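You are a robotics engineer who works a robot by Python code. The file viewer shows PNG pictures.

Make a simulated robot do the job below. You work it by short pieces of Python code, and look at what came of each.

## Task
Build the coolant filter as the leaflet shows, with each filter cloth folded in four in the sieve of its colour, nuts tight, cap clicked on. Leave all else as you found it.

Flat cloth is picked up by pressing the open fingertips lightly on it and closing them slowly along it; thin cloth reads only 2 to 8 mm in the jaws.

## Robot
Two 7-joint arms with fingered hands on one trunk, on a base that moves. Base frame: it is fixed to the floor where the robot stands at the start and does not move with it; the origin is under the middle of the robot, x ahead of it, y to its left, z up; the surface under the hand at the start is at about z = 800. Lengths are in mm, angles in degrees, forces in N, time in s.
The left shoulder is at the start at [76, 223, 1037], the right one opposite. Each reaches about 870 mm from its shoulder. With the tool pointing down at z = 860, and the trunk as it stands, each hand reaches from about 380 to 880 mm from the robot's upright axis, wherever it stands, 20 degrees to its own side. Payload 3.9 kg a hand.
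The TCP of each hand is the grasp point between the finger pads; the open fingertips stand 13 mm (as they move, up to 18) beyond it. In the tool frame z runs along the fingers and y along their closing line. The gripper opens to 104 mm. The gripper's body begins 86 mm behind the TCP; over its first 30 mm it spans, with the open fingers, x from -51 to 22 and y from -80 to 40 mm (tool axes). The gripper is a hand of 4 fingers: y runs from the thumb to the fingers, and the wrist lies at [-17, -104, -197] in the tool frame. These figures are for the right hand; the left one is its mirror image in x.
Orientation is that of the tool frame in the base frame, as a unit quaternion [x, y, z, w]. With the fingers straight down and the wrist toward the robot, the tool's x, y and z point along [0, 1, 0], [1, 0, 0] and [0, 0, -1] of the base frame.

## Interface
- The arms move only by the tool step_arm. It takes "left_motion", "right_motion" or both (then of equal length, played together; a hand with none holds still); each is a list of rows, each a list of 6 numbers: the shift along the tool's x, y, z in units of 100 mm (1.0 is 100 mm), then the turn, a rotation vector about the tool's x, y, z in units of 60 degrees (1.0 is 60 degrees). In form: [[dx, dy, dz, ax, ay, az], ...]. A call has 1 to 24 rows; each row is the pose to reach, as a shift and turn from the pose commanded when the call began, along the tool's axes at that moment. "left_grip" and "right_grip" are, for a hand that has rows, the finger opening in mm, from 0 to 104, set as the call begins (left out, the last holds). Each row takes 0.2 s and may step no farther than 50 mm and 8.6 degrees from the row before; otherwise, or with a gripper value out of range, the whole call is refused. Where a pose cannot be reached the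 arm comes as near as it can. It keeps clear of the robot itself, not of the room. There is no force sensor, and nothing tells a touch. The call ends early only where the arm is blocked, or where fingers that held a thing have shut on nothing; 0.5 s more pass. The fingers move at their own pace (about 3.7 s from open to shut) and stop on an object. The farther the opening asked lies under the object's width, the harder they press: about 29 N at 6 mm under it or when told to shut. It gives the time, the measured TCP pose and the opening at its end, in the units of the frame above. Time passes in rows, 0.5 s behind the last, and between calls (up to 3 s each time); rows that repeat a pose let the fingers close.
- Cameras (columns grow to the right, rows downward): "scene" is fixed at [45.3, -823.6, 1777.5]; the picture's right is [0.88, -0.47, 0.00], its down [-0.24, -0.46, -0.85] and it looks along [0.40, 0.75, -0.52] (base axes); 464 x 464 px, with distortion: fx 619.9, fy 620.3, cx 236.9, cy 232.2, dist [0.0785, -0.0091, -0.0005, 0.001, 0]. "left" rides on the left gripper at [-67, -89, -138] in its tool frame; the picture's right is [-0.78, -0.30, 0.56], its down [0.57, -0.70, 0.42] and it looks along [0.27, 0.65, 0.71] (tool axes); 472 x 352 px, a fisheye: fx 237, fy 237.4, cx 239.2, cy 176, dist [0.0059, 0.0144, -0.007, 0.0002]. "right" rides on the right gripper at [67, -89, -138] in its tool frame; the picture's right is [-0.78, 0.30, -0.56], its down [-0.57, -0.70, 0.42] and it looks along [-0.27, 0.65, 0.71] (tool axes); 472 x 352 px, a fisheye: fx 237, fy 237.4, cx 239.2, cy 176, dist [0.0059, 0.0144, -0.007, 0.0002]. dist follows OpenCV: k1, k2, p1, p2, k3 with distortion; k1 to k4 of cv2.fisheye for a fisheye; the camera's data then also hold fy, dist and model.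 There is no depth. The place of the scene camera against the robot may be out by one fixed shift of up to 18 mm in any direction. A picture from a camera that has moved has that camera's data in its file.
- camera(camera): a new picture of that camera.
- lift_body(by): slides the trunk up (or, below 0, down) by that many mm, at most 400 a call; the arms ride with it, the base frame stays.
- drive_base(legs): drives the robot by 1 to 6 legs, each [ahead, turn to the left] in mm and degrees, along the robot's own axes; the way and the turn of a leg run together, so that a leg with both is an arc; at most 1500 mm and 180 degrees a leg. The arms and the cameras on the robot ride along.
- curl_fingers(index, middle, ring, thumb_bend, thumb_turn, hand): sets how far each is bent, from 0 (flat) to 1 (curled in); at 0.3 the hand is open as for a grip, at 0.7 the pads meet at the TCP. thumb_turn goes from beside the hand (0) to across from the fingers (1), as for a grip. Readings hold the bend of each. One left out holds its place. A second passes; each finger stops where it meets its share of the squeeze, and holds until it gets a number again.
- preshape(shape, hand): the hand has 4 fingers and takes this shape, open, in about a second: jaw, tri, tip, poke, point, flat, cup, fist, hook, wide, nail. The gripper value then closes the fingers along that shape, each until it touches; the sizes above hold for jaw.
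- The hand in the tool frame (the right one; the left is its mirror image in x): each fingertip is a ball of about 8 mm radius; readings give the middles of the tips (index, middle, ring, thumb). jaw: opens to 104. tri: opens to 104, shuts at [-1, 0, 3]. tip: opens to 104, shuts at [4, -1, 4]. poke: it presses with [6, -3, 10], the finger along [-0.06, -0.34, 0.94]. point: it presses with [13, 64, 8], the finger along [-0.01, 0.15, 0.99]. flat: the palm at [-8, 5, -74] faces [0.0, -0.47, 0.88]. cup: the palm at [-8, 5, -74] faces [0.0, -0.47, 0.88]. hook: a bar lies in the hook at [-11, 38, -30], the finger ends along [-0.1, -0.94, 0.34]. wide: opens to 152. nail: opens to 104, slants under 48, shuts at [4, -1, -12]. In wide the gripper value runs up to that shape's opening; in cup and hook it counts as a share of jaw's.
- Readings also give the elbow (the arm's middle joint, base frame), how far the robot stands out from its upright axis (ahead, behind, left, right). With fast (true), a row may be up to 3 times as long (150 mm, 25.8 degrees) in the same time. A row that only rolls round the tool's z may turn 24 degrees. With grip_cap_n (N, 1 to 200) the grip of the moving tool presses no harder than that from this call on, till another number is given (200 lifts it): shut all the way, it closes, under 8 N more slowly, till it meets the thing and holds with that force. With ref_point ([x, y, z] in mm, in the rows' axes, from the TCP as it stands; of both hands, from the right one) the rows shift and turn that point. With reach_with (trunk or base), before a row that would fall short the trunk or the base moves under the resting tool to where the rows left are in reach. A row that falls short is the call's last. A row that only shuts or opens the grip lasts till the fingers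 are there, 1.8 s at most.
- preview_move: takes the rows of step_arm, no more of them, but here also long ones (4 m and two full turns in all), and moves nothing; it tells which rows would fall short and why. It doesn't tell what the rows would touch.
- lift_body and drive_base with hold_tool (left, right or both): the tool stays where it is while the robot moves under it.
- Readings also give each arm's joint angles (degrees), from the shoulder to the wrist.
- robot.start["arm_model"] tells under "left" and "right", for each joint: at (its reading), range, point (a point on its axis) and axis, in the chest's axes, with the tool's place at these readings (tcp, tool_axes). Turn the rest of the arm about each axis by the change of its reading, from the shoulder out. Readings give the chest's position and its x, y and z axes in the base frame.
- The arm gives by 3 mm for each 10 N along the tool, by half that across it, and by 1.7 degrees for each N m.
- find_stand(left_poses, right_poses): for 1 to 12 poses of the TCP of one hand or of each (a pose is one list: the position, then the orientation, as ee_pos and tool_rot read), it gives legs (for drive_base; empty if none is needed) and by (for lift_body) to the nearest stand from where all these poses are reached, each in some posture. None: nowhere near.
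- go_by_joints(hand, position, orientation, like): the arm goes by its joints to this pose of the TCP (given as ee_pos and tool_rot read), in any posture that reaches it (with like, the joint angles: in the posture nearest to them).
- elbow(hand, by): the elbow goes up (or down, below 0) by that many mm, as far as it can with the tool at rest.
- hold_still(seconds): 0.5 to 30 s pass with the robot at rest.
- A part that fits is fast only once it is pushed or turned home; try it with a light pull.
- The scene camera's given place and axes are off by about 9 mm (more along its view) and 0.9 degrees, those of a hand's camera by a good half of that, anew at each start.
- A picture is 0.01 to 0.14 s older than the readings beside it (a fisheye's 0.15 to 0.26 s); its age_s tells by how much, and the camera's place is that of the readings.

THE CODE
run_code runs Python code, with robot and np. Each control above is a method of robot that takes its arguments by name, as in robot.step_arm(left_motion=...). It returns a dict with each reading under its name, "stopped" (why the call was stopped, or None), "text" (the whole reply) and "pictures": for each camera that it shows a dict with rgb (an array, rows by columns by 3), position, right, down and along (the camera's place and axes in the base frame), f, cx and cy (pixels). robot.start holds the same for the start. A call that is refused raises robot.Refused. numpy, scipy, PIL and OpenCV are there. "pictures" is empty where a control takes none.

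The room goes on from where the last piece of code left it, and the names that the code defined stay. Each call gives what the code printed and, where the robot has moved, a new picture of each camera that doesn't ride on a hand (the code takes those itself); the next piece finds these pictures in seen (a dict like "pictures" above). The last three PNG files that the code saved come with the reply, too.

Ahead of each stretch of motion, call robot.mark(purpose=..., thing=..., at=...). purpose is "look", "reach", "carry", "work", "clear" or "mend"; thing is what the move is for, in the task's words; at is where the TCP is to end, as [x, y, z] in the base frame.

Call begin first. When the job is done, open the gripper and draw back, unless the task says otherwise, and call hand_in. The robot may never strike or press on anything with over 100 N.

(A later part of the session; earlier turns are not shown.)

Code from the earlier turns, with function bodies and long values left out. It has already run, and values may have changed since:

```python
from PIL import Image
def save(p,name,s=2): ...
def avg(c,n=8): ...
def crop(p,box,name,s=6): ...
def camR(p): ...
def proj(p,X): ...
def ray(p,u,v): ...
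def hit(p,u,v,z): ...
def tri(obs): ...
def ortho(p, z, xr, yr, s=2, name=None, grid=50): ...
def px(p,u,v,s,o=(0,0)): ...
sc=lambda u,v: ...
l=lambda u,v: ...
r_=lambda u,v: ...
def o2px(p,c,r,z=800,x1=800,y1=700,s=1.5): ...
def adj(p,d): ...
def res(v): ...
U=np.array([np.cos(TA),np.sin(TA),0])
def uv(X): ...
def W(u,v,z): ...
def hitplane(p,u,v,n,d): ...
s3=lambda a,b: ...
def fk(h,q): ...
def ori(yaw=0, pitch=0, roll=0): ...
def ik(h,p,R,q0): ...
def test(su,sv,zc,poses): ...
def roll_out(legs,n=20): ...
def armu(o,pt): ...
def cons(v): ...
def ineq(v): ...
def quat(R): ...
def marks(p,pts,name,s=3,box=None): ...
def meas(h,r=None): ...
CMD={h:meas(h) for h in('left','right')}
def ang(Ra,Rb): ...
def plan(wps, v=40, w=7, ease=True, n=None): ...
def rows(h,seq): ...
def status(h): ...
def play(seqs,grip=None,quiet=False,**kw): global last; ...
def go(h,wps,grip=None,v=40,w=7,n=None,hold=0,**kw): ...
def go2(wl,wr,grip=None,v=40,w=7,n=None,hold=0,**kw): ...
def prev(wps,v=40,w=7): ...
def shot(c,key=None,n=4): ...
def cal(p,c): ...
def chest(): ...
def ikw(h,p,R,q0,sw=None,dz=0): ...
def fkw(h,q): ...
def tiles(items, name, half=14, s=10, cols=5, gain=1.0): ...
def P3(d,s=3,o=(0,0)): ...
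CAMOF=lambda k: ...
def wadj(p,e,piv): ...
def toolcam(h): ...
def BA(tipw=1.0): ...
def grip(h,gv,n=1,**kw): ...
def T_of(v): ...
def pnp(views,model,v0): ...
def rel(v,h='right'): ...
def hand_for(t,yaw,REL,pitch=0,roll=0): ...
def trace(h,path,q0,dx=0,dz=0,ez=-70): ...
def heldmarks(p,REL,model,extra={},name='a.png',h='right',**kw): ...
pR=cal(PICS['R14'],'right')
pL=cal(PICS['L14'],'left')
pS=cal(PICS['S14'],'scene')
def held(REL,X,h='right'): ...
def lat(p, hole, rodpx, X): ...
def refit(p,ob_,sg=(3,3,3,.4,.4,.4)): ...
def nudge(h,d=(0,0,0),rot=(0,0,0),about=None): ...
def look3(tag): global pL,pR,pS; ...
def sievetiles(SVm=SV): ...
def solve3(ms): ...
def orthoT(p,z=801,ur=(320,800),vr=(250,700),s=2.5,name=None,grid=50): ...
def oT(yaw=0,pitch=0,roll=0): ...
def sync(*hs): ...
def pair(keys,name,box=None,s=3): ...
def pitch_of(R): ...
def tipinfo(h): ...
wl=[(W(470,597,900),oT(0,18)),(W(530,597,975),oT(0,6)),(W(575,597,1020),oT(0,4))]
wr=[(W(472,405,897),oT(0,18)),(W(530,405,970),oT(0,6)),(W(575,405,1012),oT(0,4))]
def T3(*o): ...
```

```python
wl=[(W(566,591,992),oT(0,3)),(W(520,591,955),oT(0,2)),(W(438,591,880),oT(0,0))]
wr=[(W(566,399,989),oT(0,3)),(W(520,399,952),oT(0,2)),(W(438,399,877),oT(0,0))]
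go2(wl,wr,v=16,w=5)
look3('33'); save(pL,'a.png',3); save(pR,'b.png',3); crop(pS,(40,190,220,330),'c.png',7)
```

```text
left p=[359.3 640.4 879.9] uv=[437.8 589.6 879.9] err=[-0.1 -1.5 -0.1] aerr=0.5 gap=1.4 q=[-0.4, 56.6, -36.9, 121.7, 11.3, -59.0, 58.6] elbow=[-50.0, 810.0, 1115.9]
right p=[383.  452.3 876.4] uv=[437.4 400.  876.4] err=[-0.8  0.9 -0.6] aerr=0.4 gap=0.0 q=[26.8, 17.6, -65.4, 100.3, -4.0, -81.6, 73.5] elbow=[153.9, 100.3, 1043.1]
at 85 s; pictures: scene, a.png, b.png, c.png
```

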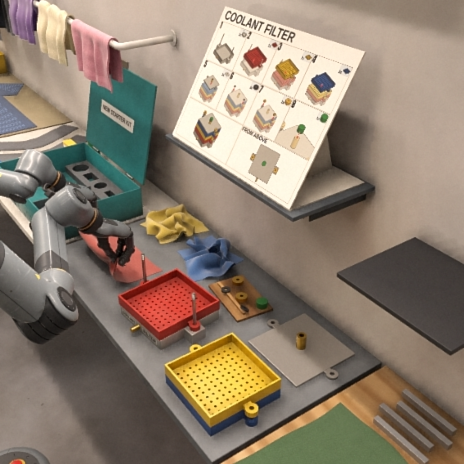

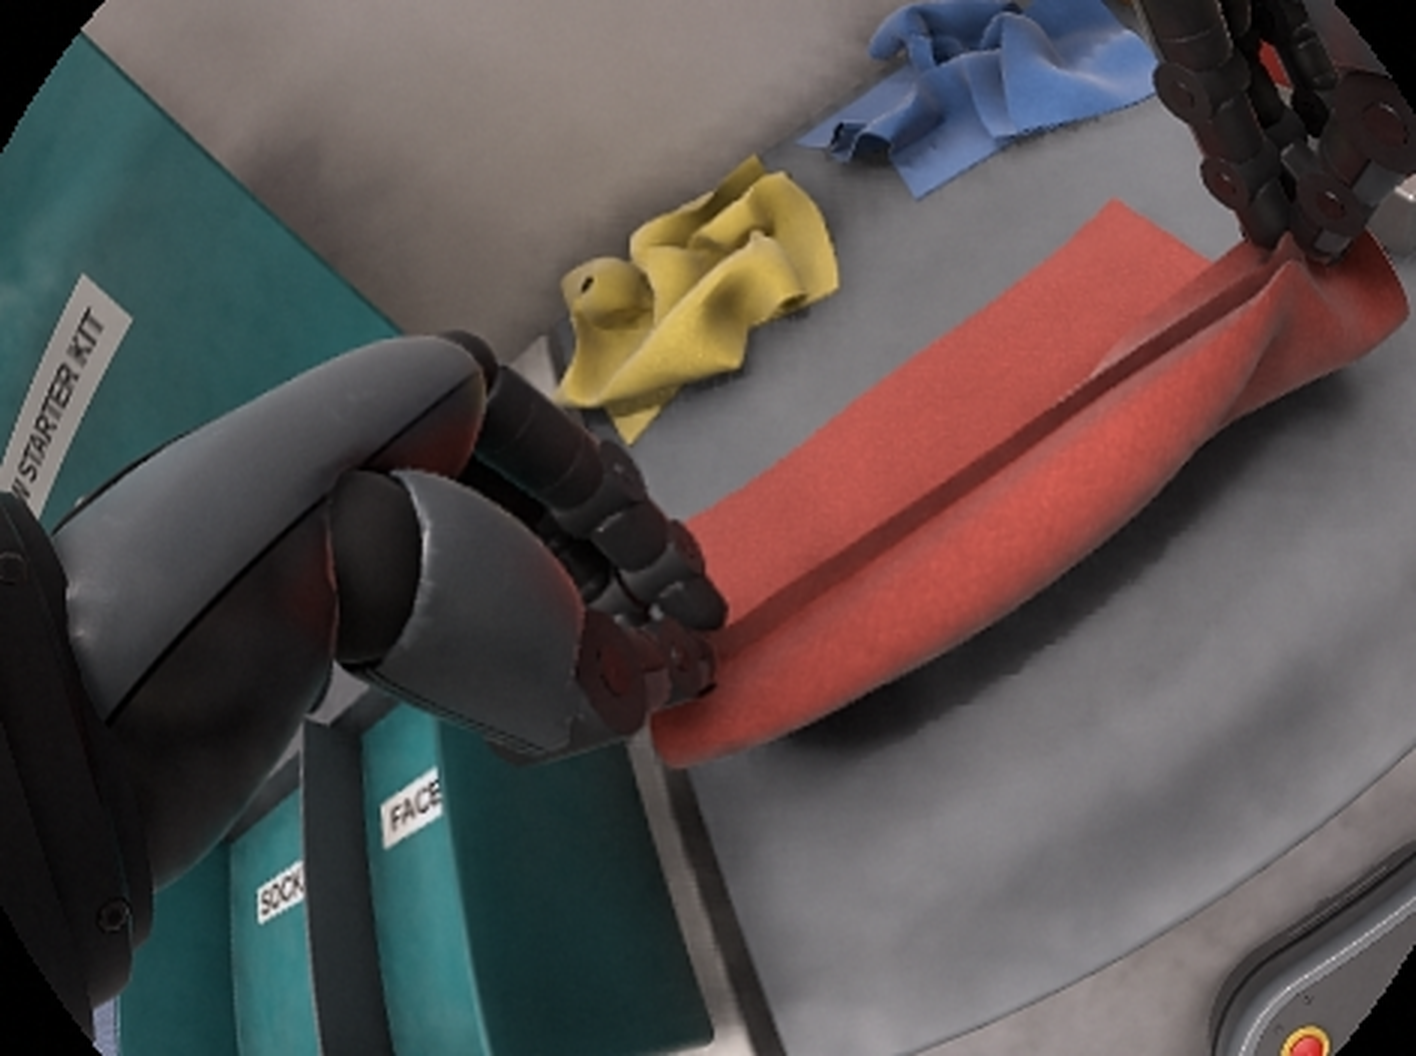

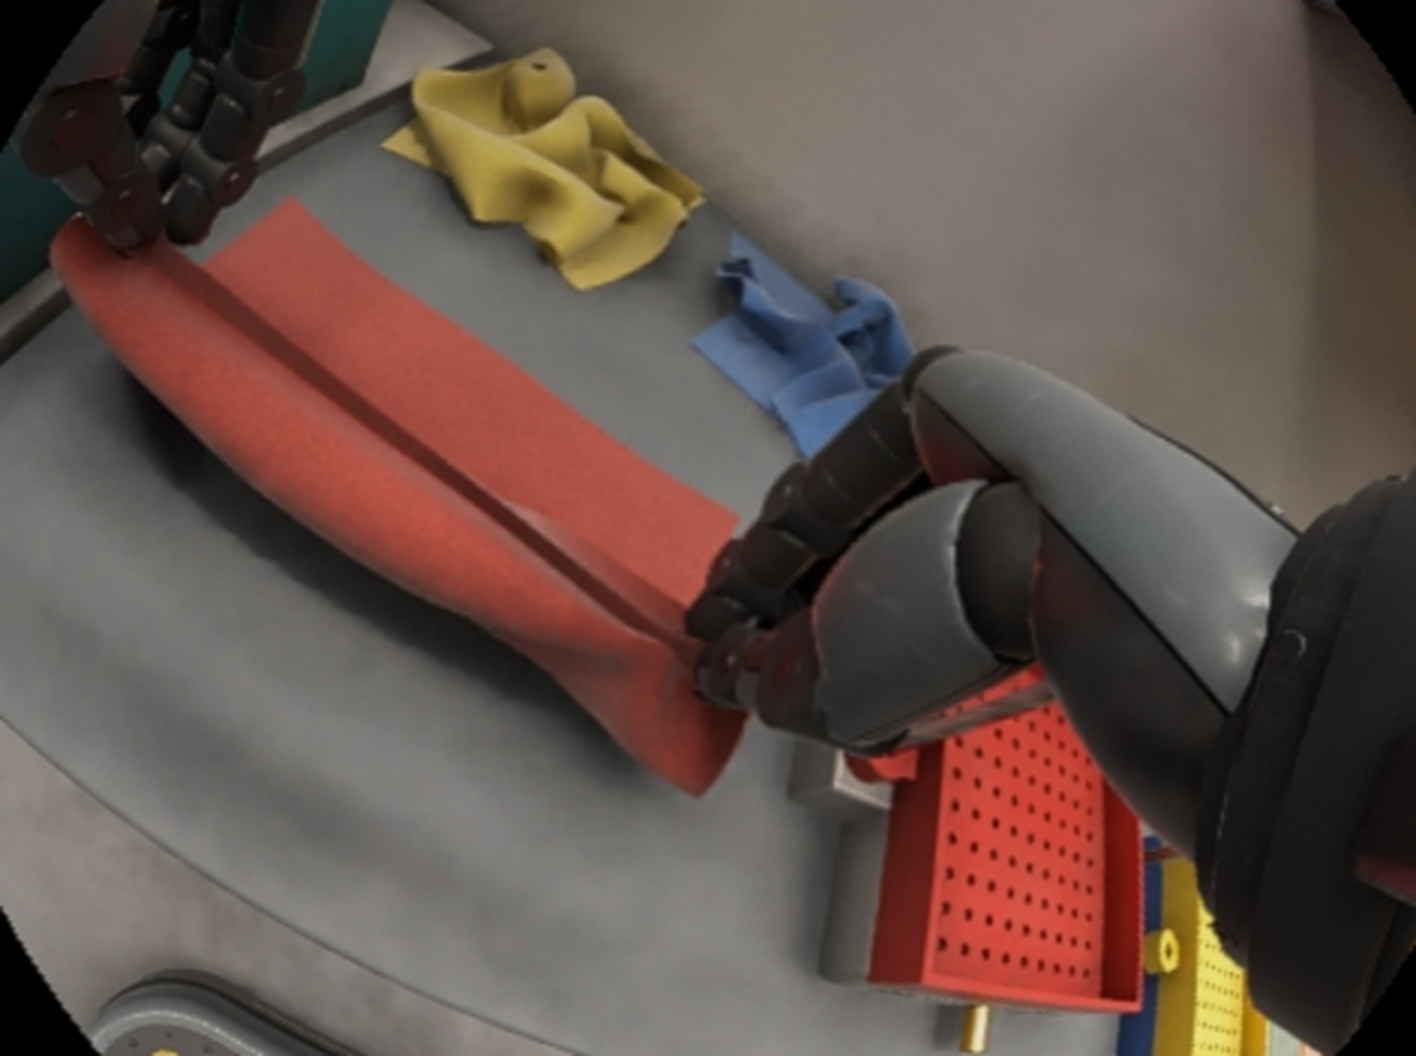

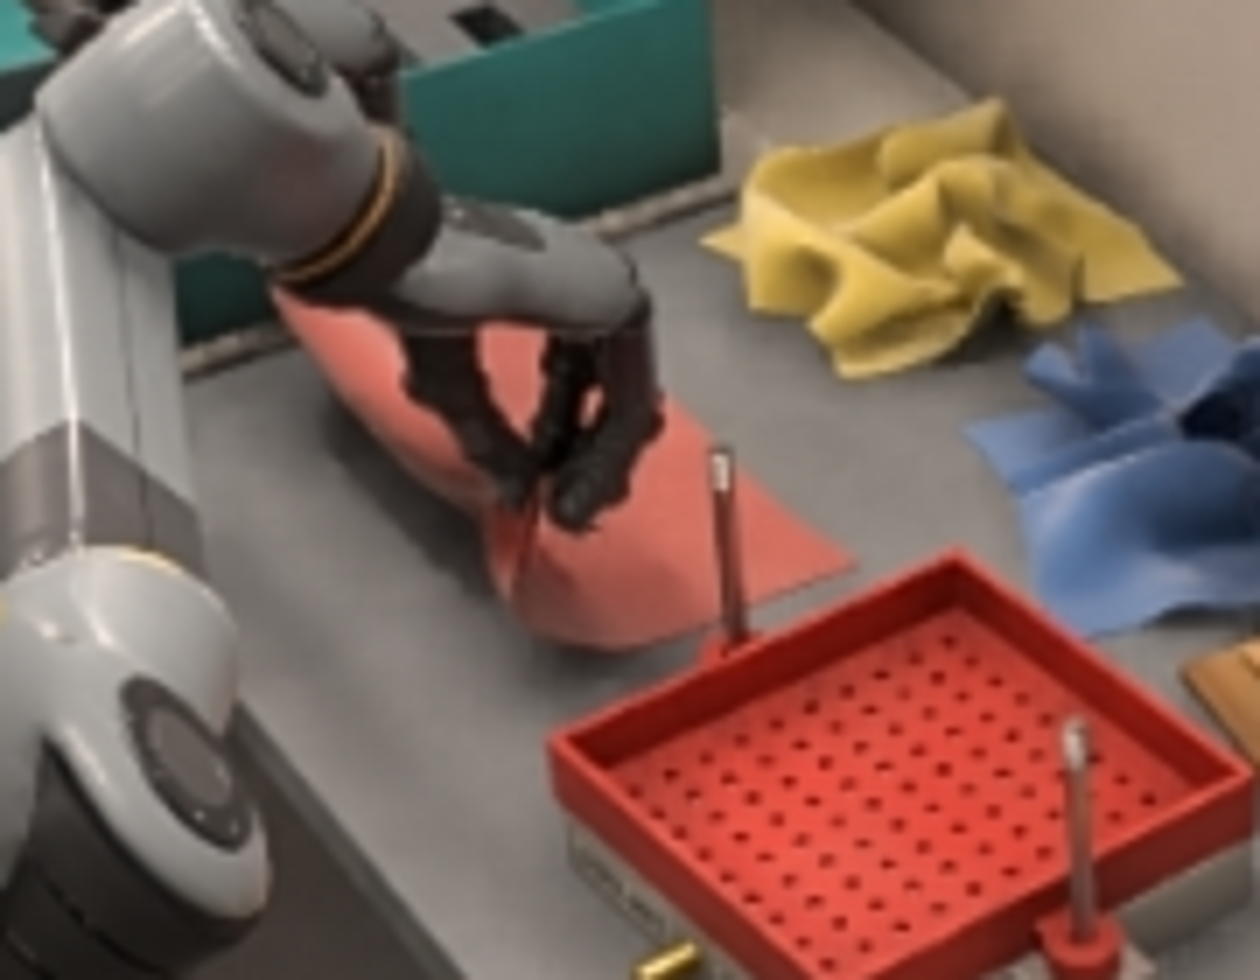

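```python
FRc=uv(hit(*px(pR,739,518,3),801.5)); FLc=uv(hit(*px(pR,293,196,3),801.5))
print('FR',FRc,uv(hit(*px(pL,1115,198,3),801.5)),uv(hit(*px(pS,860,563,7,(40,190)),801.5)),'FL',FLc)
ue=(FRc[0]+FLc[0])/2
wl=[(W(455,593,856),oT(0,0)),(W(ue-62,595,832),oT(0,0)),(W(ue-50,595,820),oT(0,0))]
wr=[(W(455,403,854),oT(0,0)),(W(ue-64,405,831),oT(0,0)),(W(ue-54,405,819),oT(0,0))]
print([uv(w[0]) for w in wl])
if 530<ue<570:
    go2(wl,wr,v=12,w=5)
    look3('34'); save(pL,'a.png',3); save(pR,'b.png',3); crop(pS,(40,190,220,330),'c.png',7)
```

```text
FR [548.9 381.2 801.5] [553.7 376.9 801.5] [555.6 379.4 801.5] FL [547.1 624.2 801.5]
[array([455., 593., 856.]), array([486., 595., 832.]), array([498., 595., 820.])]
left p=[418.3 652.3 818.9] uv=[497.8 593.9 818.9] err=[-0.1 -1.2 -1.1] aerr=0.5 gap=1.0 q=[8.7, 47.6, -41.4, 101.9, 11.8, -51.2, 54.7] elbow=[-3.9, 780.9, 1087.1]
right p=[437.1 464.9 817.7] uv=[492.6 405.6 817.7] err=[-1.4  0.4 -1.3] aerr=0.3 gap=0.0 q=[31.8, 12.8, -66.0, 80.6, -1.8, -68.6, 75.0] elbow=[171.9, 129.9, 1052.0]
at 87 s; pictures: scene, a.png, b.png, c.png
```

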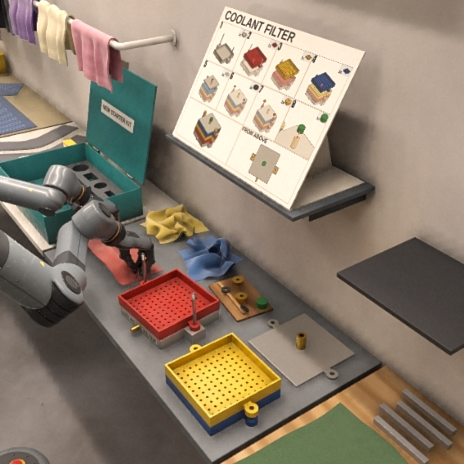

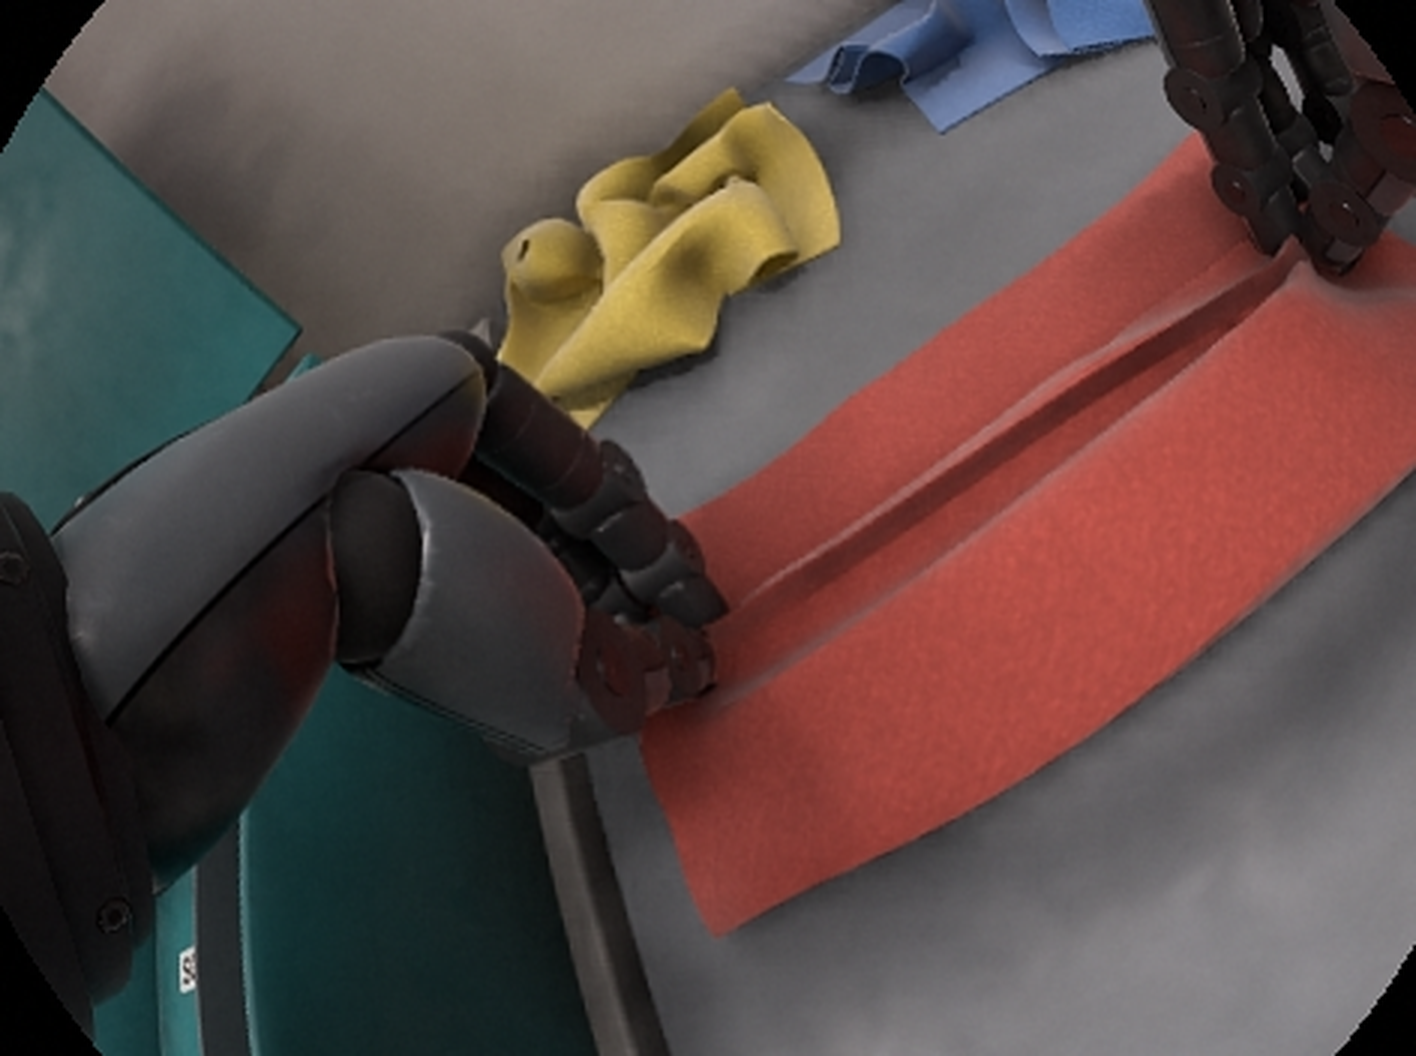

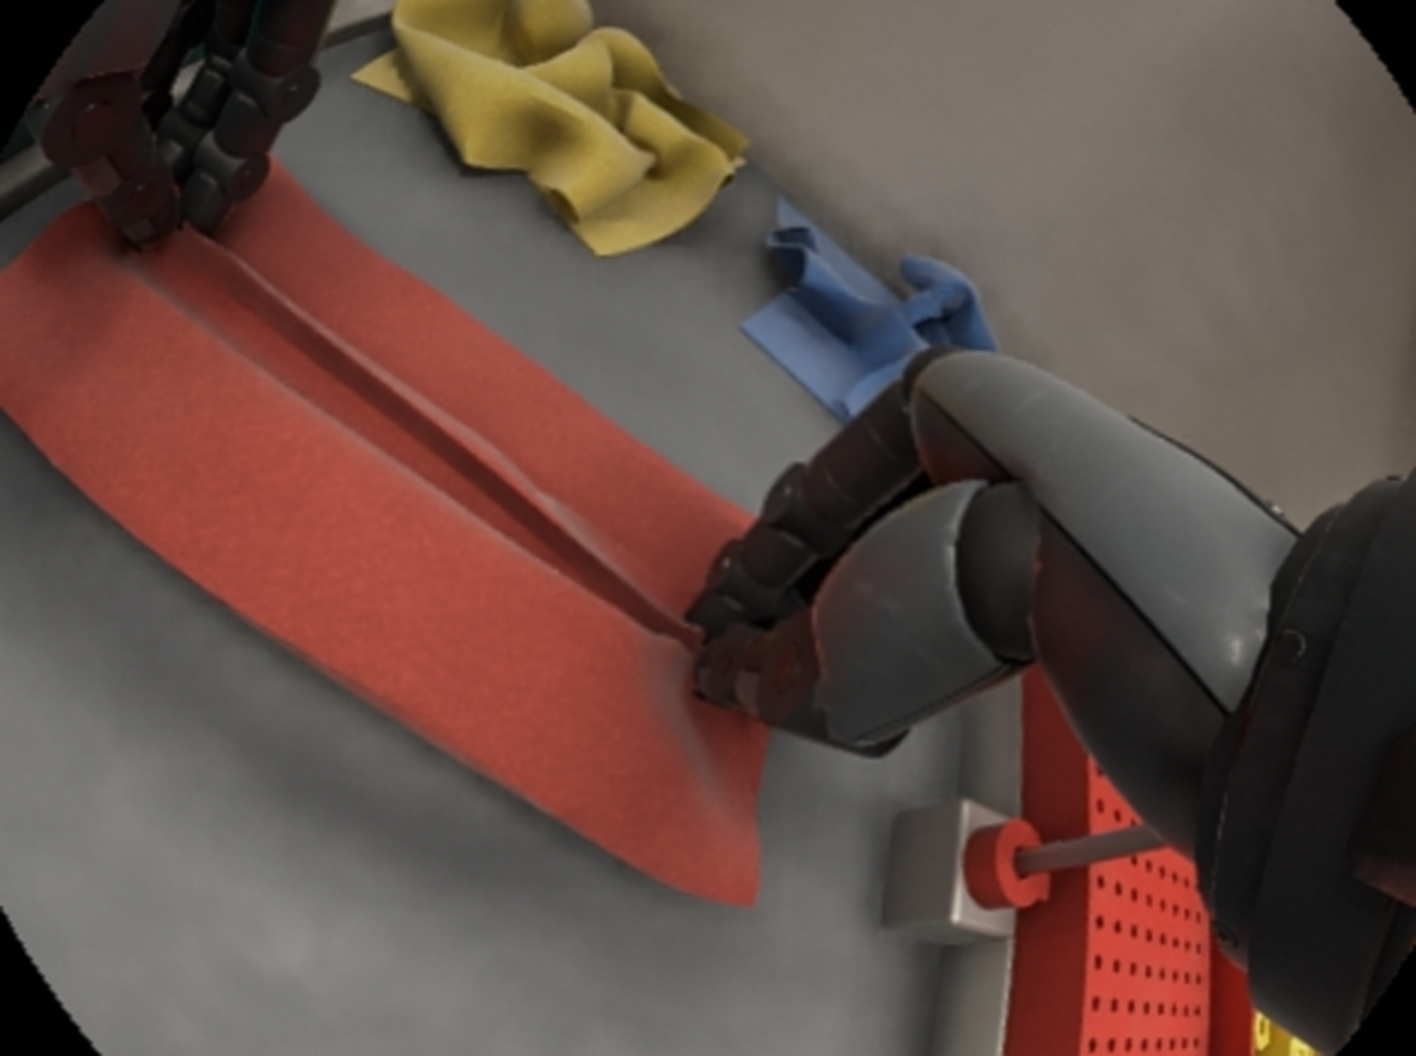

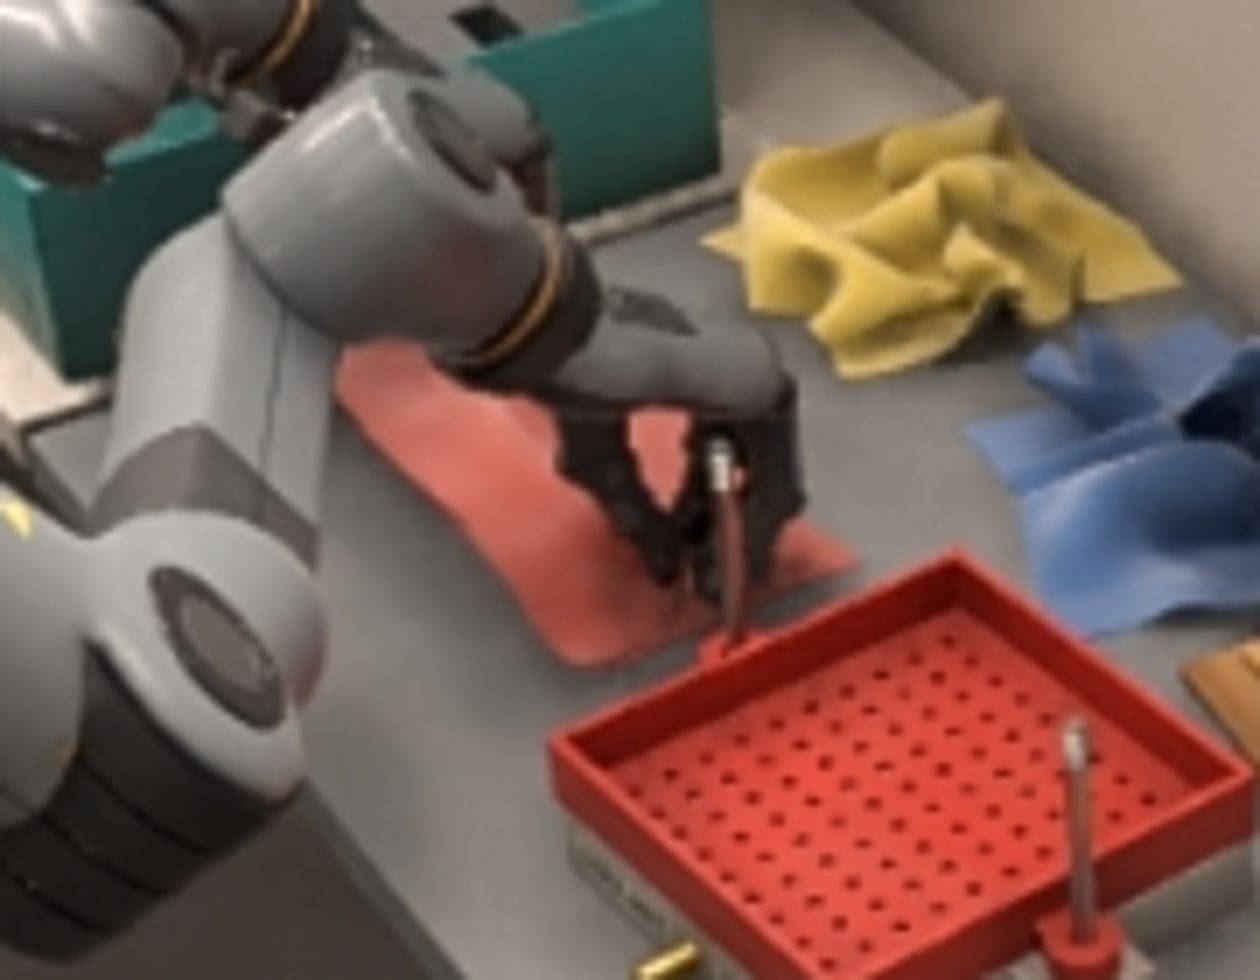

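```python
for z in (806,810,814):
    print(z,uv(hit(*px(pR,754,906,3),z)),uv(hit(*px(pL,722,937,3),z)),uv(hit(*px(pL,1100,730,3),z)),uv(hit(*px(pR,300,660,3),z)),uv(hit(*px(pS,575,662,7,(40,190)),z)))
```

```text
806 [438.3 369.7 806. ] [435.3 615.6 806. ] [436.7 521.2 806. ] [436.2 491.4 806. ] [437.3 379.1 806. ]
810 [437.2 372.5 810. ] [434.6 613.1 810. ] [435.9 521.4 810. ] [435.2 490.9 810. ] [435.3 374.  810. ]
814 [436.1 375.2 814. ] [433.9 610.6 814. ] [435.1 521.5 814. ] [434.2 490.5 814. ] [433.2 368.9 814. ]
at 87 s; pictures: none, as the robot has not moved
```

```python
robot.mark(purpose="clear",thing="red filter cloth",at=[float(x) for x in W(480,410,900)])
go2([nudge('left',-8*U)],[nudge('right',-8*U)],n=2,quiet=True)
play({h:[CMD[h]]*4 for h in('left','right')},{'left':44,'right':44})
wl=[(W(492,595,850),oT(0,0)),(W(470,590,950),oT(-15,0))]
wr=[(W(487,407,850),oT(0,0)),(W(485,425,915),oT(25,0))]
go2(wl,wr,v=30,w=6)
look3('35'); save(pL,'a.png',3)
a=orthoT(pL,803,ur=(380,620),vr=(340,660),s=2.2,grid=20); b=orthoT(pR,803,ur=(380,620),vr=(340,660),s=2.2,grid=20)
Image.fromarray(np.hstack([a,b])).save('b.png'); save(pR,'c.png',3)
```

```text
left p=[410.7 652.4 819. ] uv=[490.3 594.9 819. ] err=[ 0.3 -0.  -1. ] aerr=0.4 gap=44.5 q=[7.4, 48.1, -41.2, 103.2, 10.9, -51.4, 55.1] elbow=[-11.0, 783.2, 1087.9]
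right p=[430.5 462.7 817.4] uv=[485.8 404.2 817.4] err=[-0.1 -0.8 -1.6] aerr=0.1 gap=44.5 q=[30.9, 13.2, -66.3, 82.0, -2.5, -69.3, 75.2] elbow=[167.9, 125.9, 1050.0]
left p=[392.4 645.5 949.5] uv=[471.2 590.4 949.5] err=[ 1.2  0.6 -0.5] aerr=0.4 gap=44.5 q=[8.5, 66.8, -32.9, 125.1, 34.0, -55.7, 42.0] elbow=[-17.0, 840.0, 1166.9]
right p=[427.6 482.4 913.1] uv=[485.4 424.2 913.1] err=[ 0.5 -0.8 -1.9] aerr=0.3 gap=44.5 q=[37.7, 21.2, -62.7, 98.5, 15.2, -69.0, 50.2] elbow=[205.0, 97.1, 1081.1]
at 91 s; pictures: scene, a.png, b.png, c.png
```

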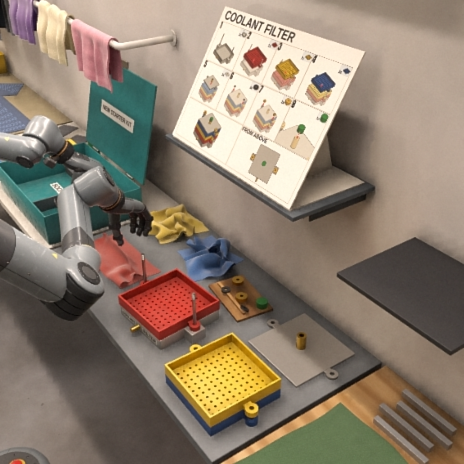

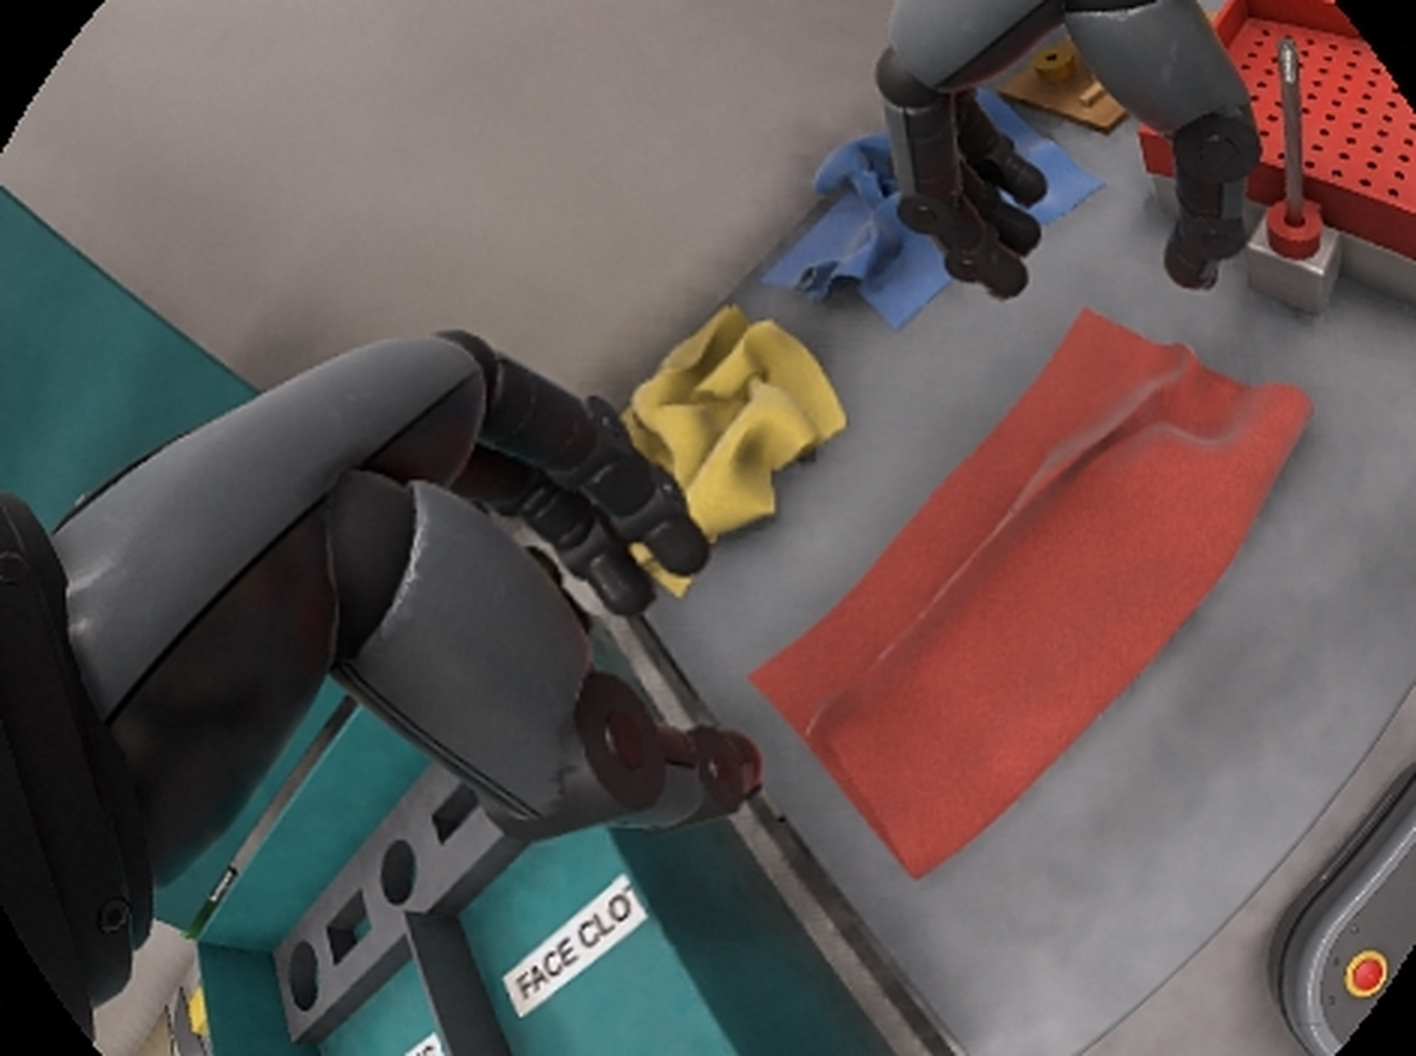

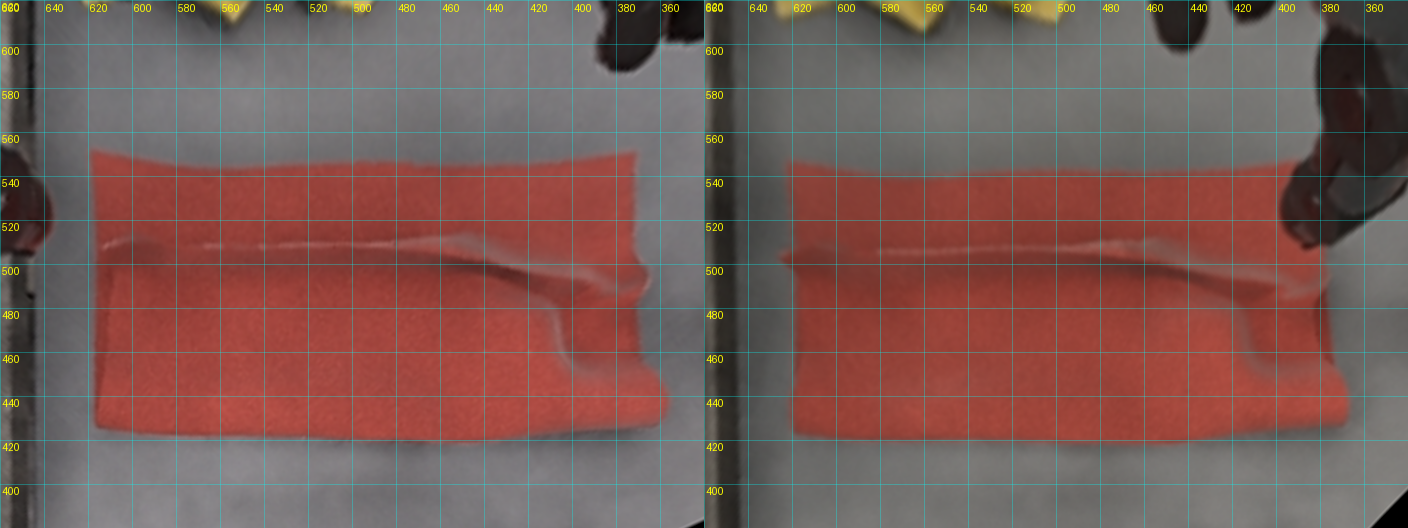

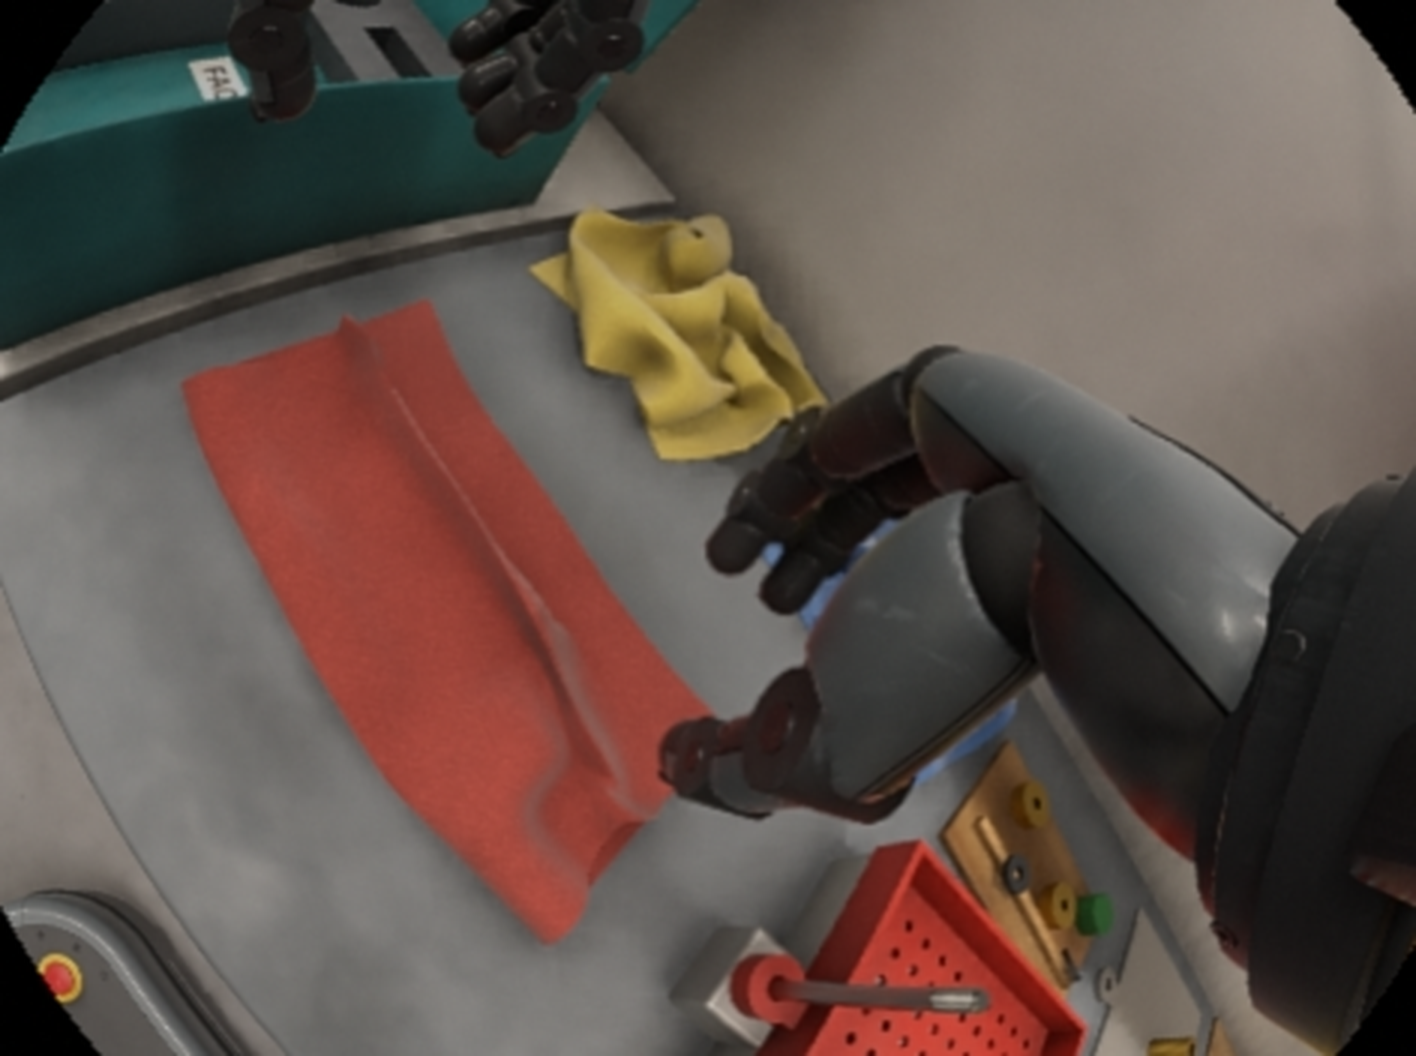

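```python
def enh(p,box,s,g=1.6):
    im=p['rgb'][box[1]:box[3],box[0]:box[2]].astype(float); y=im.mean(2); lo,hi=np.percentile(y,[1,99])
    im=np.clip((im-lo*0.9)/(hi-lo*0.9)*230,0,255).astype(np.uint8)
    return np.array(Image.fromarray(im).resize((im.shape[1]*s,im.shape[0]*s),Image.BICUBIC))
pL=cal(shot('left','L35',10),'left'); pR=cal(shot('right','R35',10),'right'); pS=cal(shot('scene','S35',10),'scene')
Image.fromarray(np.vstack([np.hstack([enh(pL,(245,205,305,265),10),enh(pL,(365,100,425,160),10)]),np.hstack([enh(pR,(90,90,150,150),10),enh(pR,(165,240,225,300),10)])])).save('a.png')
Image.fromarray(enh(pS,(85,225,170,295),14)).save('b.png')
print(T3(px(pL,1187,345,3),px(pR,640,820,3)),T3(px(pL,812,725,3),px(pR,347,316,3)))
```

```text
(array([475. , 388. , 837.1]), array([2.8, 2.8])) (array([488.9, 601.5, 836.6]), array([2.5, 2.5]))
at 91 s; pictures: a.png, b.png
```

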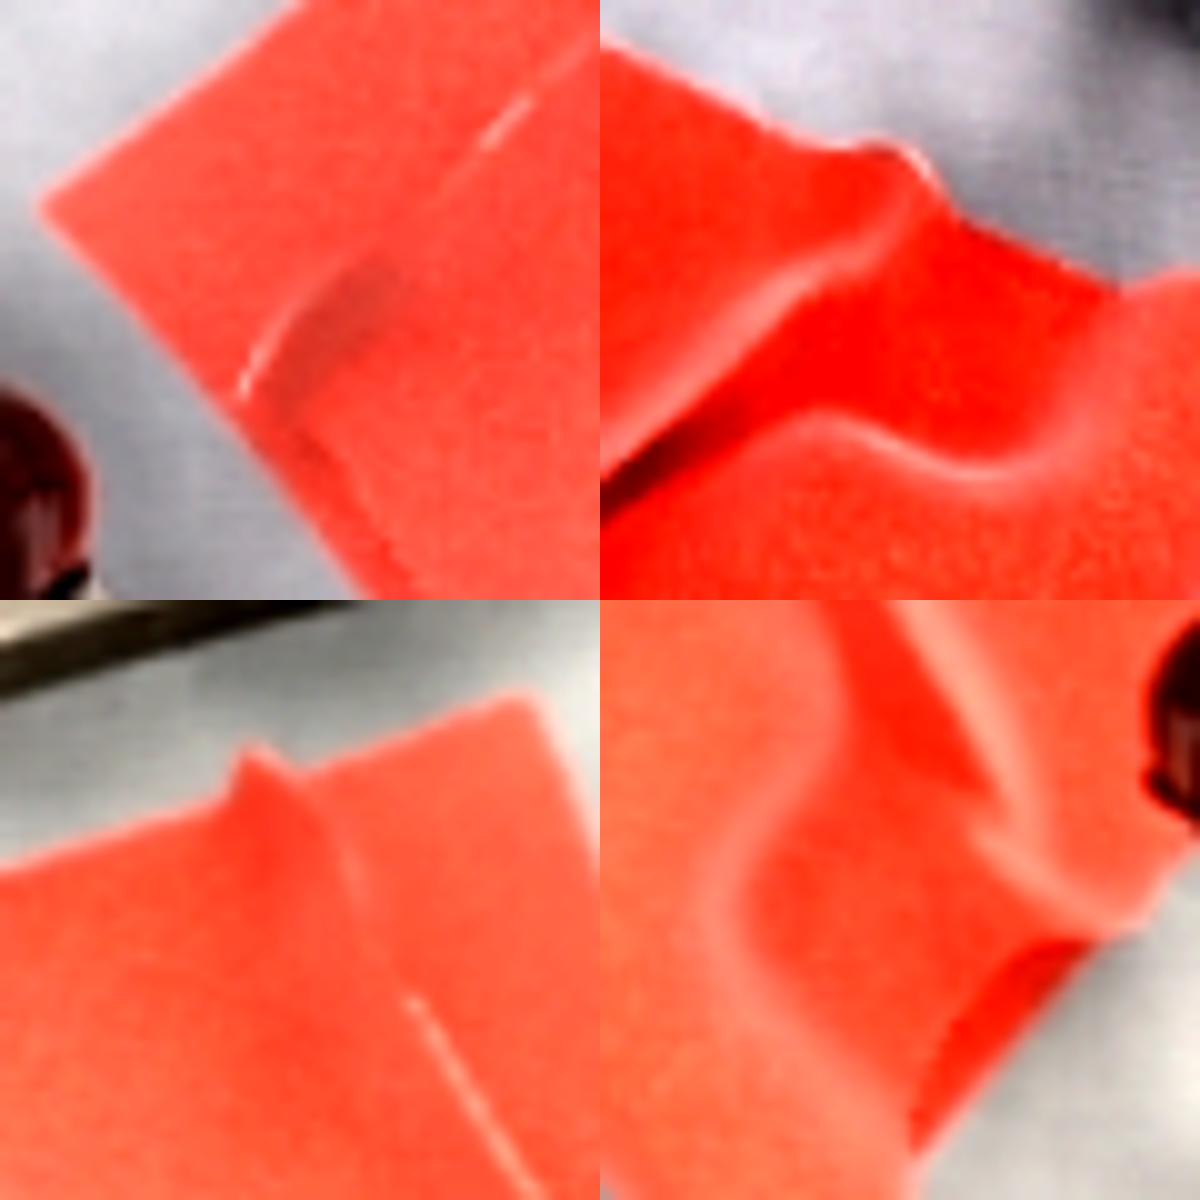

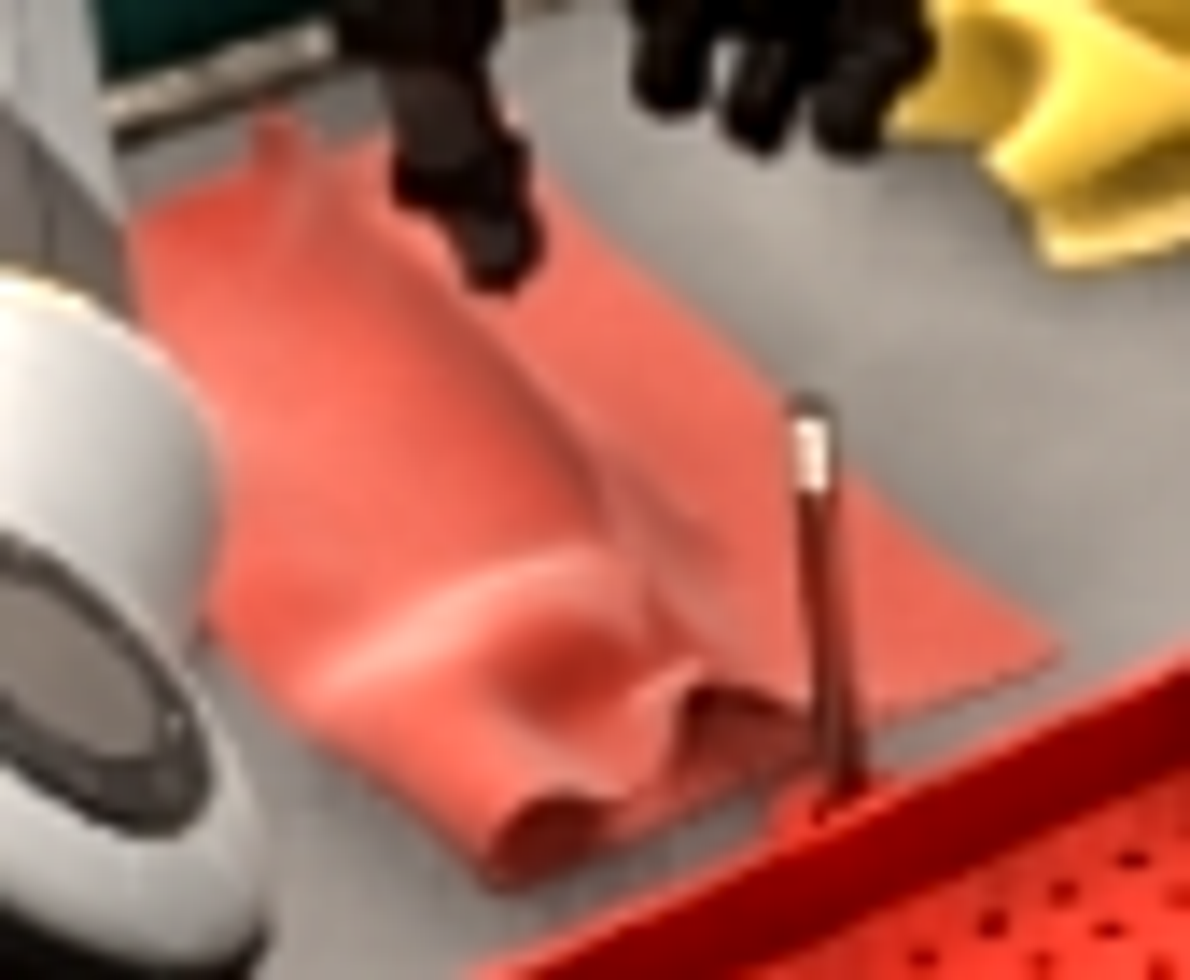

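```python
def tipat(u,v,z,R,y=30,zt=3.7): return (W(u,v,z)-R@np.array([0,y,zt]),R)
Rm=oT(0,-6)
robot.mark(purpose="work",thing="red filter cloth",at=[float(x) for x in tipat(538,404,810,Rm)[0]])
wl=[tipat(520,593,860,Rm),tipat(512,593,824,Rm),tipat(499,593,817,Rm),tipat(491,593,809.5,Rm)]
wr=[tipat(518,403,860,Rm),tipat(508,403,826,Rm),tipat(500,403,817,Rm),tipat(494,403,809.5,Rm)]
s=plan({'left':wl[:1],'right':wr[:1]},35,7); play(s,quiet=True)
go2(wl[1:],wr[1:],v=9)
tipinfo('left'); tipinfo('right')
look3('36'); pair(['L36','R36'],'a.png',(100,60,372,300),3); Image.fromarray(enh(pS,(85,225,170,295),12)).save('b.png')
```

```text
left p=[383.3 646.7 817.3] uv=[462.4 592.8 817.3] err=[ 0.8 -0.1  1. ] aerr=0.2 gap=44.5 q=[7.6, 51.0, -42.9, 106.9, 16.2, -56.2, 55.2] elbow=[-12.0, 793.2, 1099.2]
right p=[409.3 458.3 816.7] uv=[464.2 402.6 816.7] err=[-0.3 -0.5  0.4] aerr=0.3 gap=44.2 q=[30.6, 13.8, -65.5, 84.9, 3.6, -73.1, 72.7] elbow=[167.9, 122.9, 1051.0]
left pitch [ 0.17 -5.92  0.14] tips y [ 29.8  29.8  29.5 -30.9] tip z [809.9 810.2 813.5 818.1]
right pitch [ 0.02 -5.91  0.3 ] tips y [ 30.5  28.6  29.8 -29.6] tip z [809.3 809.3 813.7 817.3]
at 95 s; pictures: scene, a.png, b.png
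```

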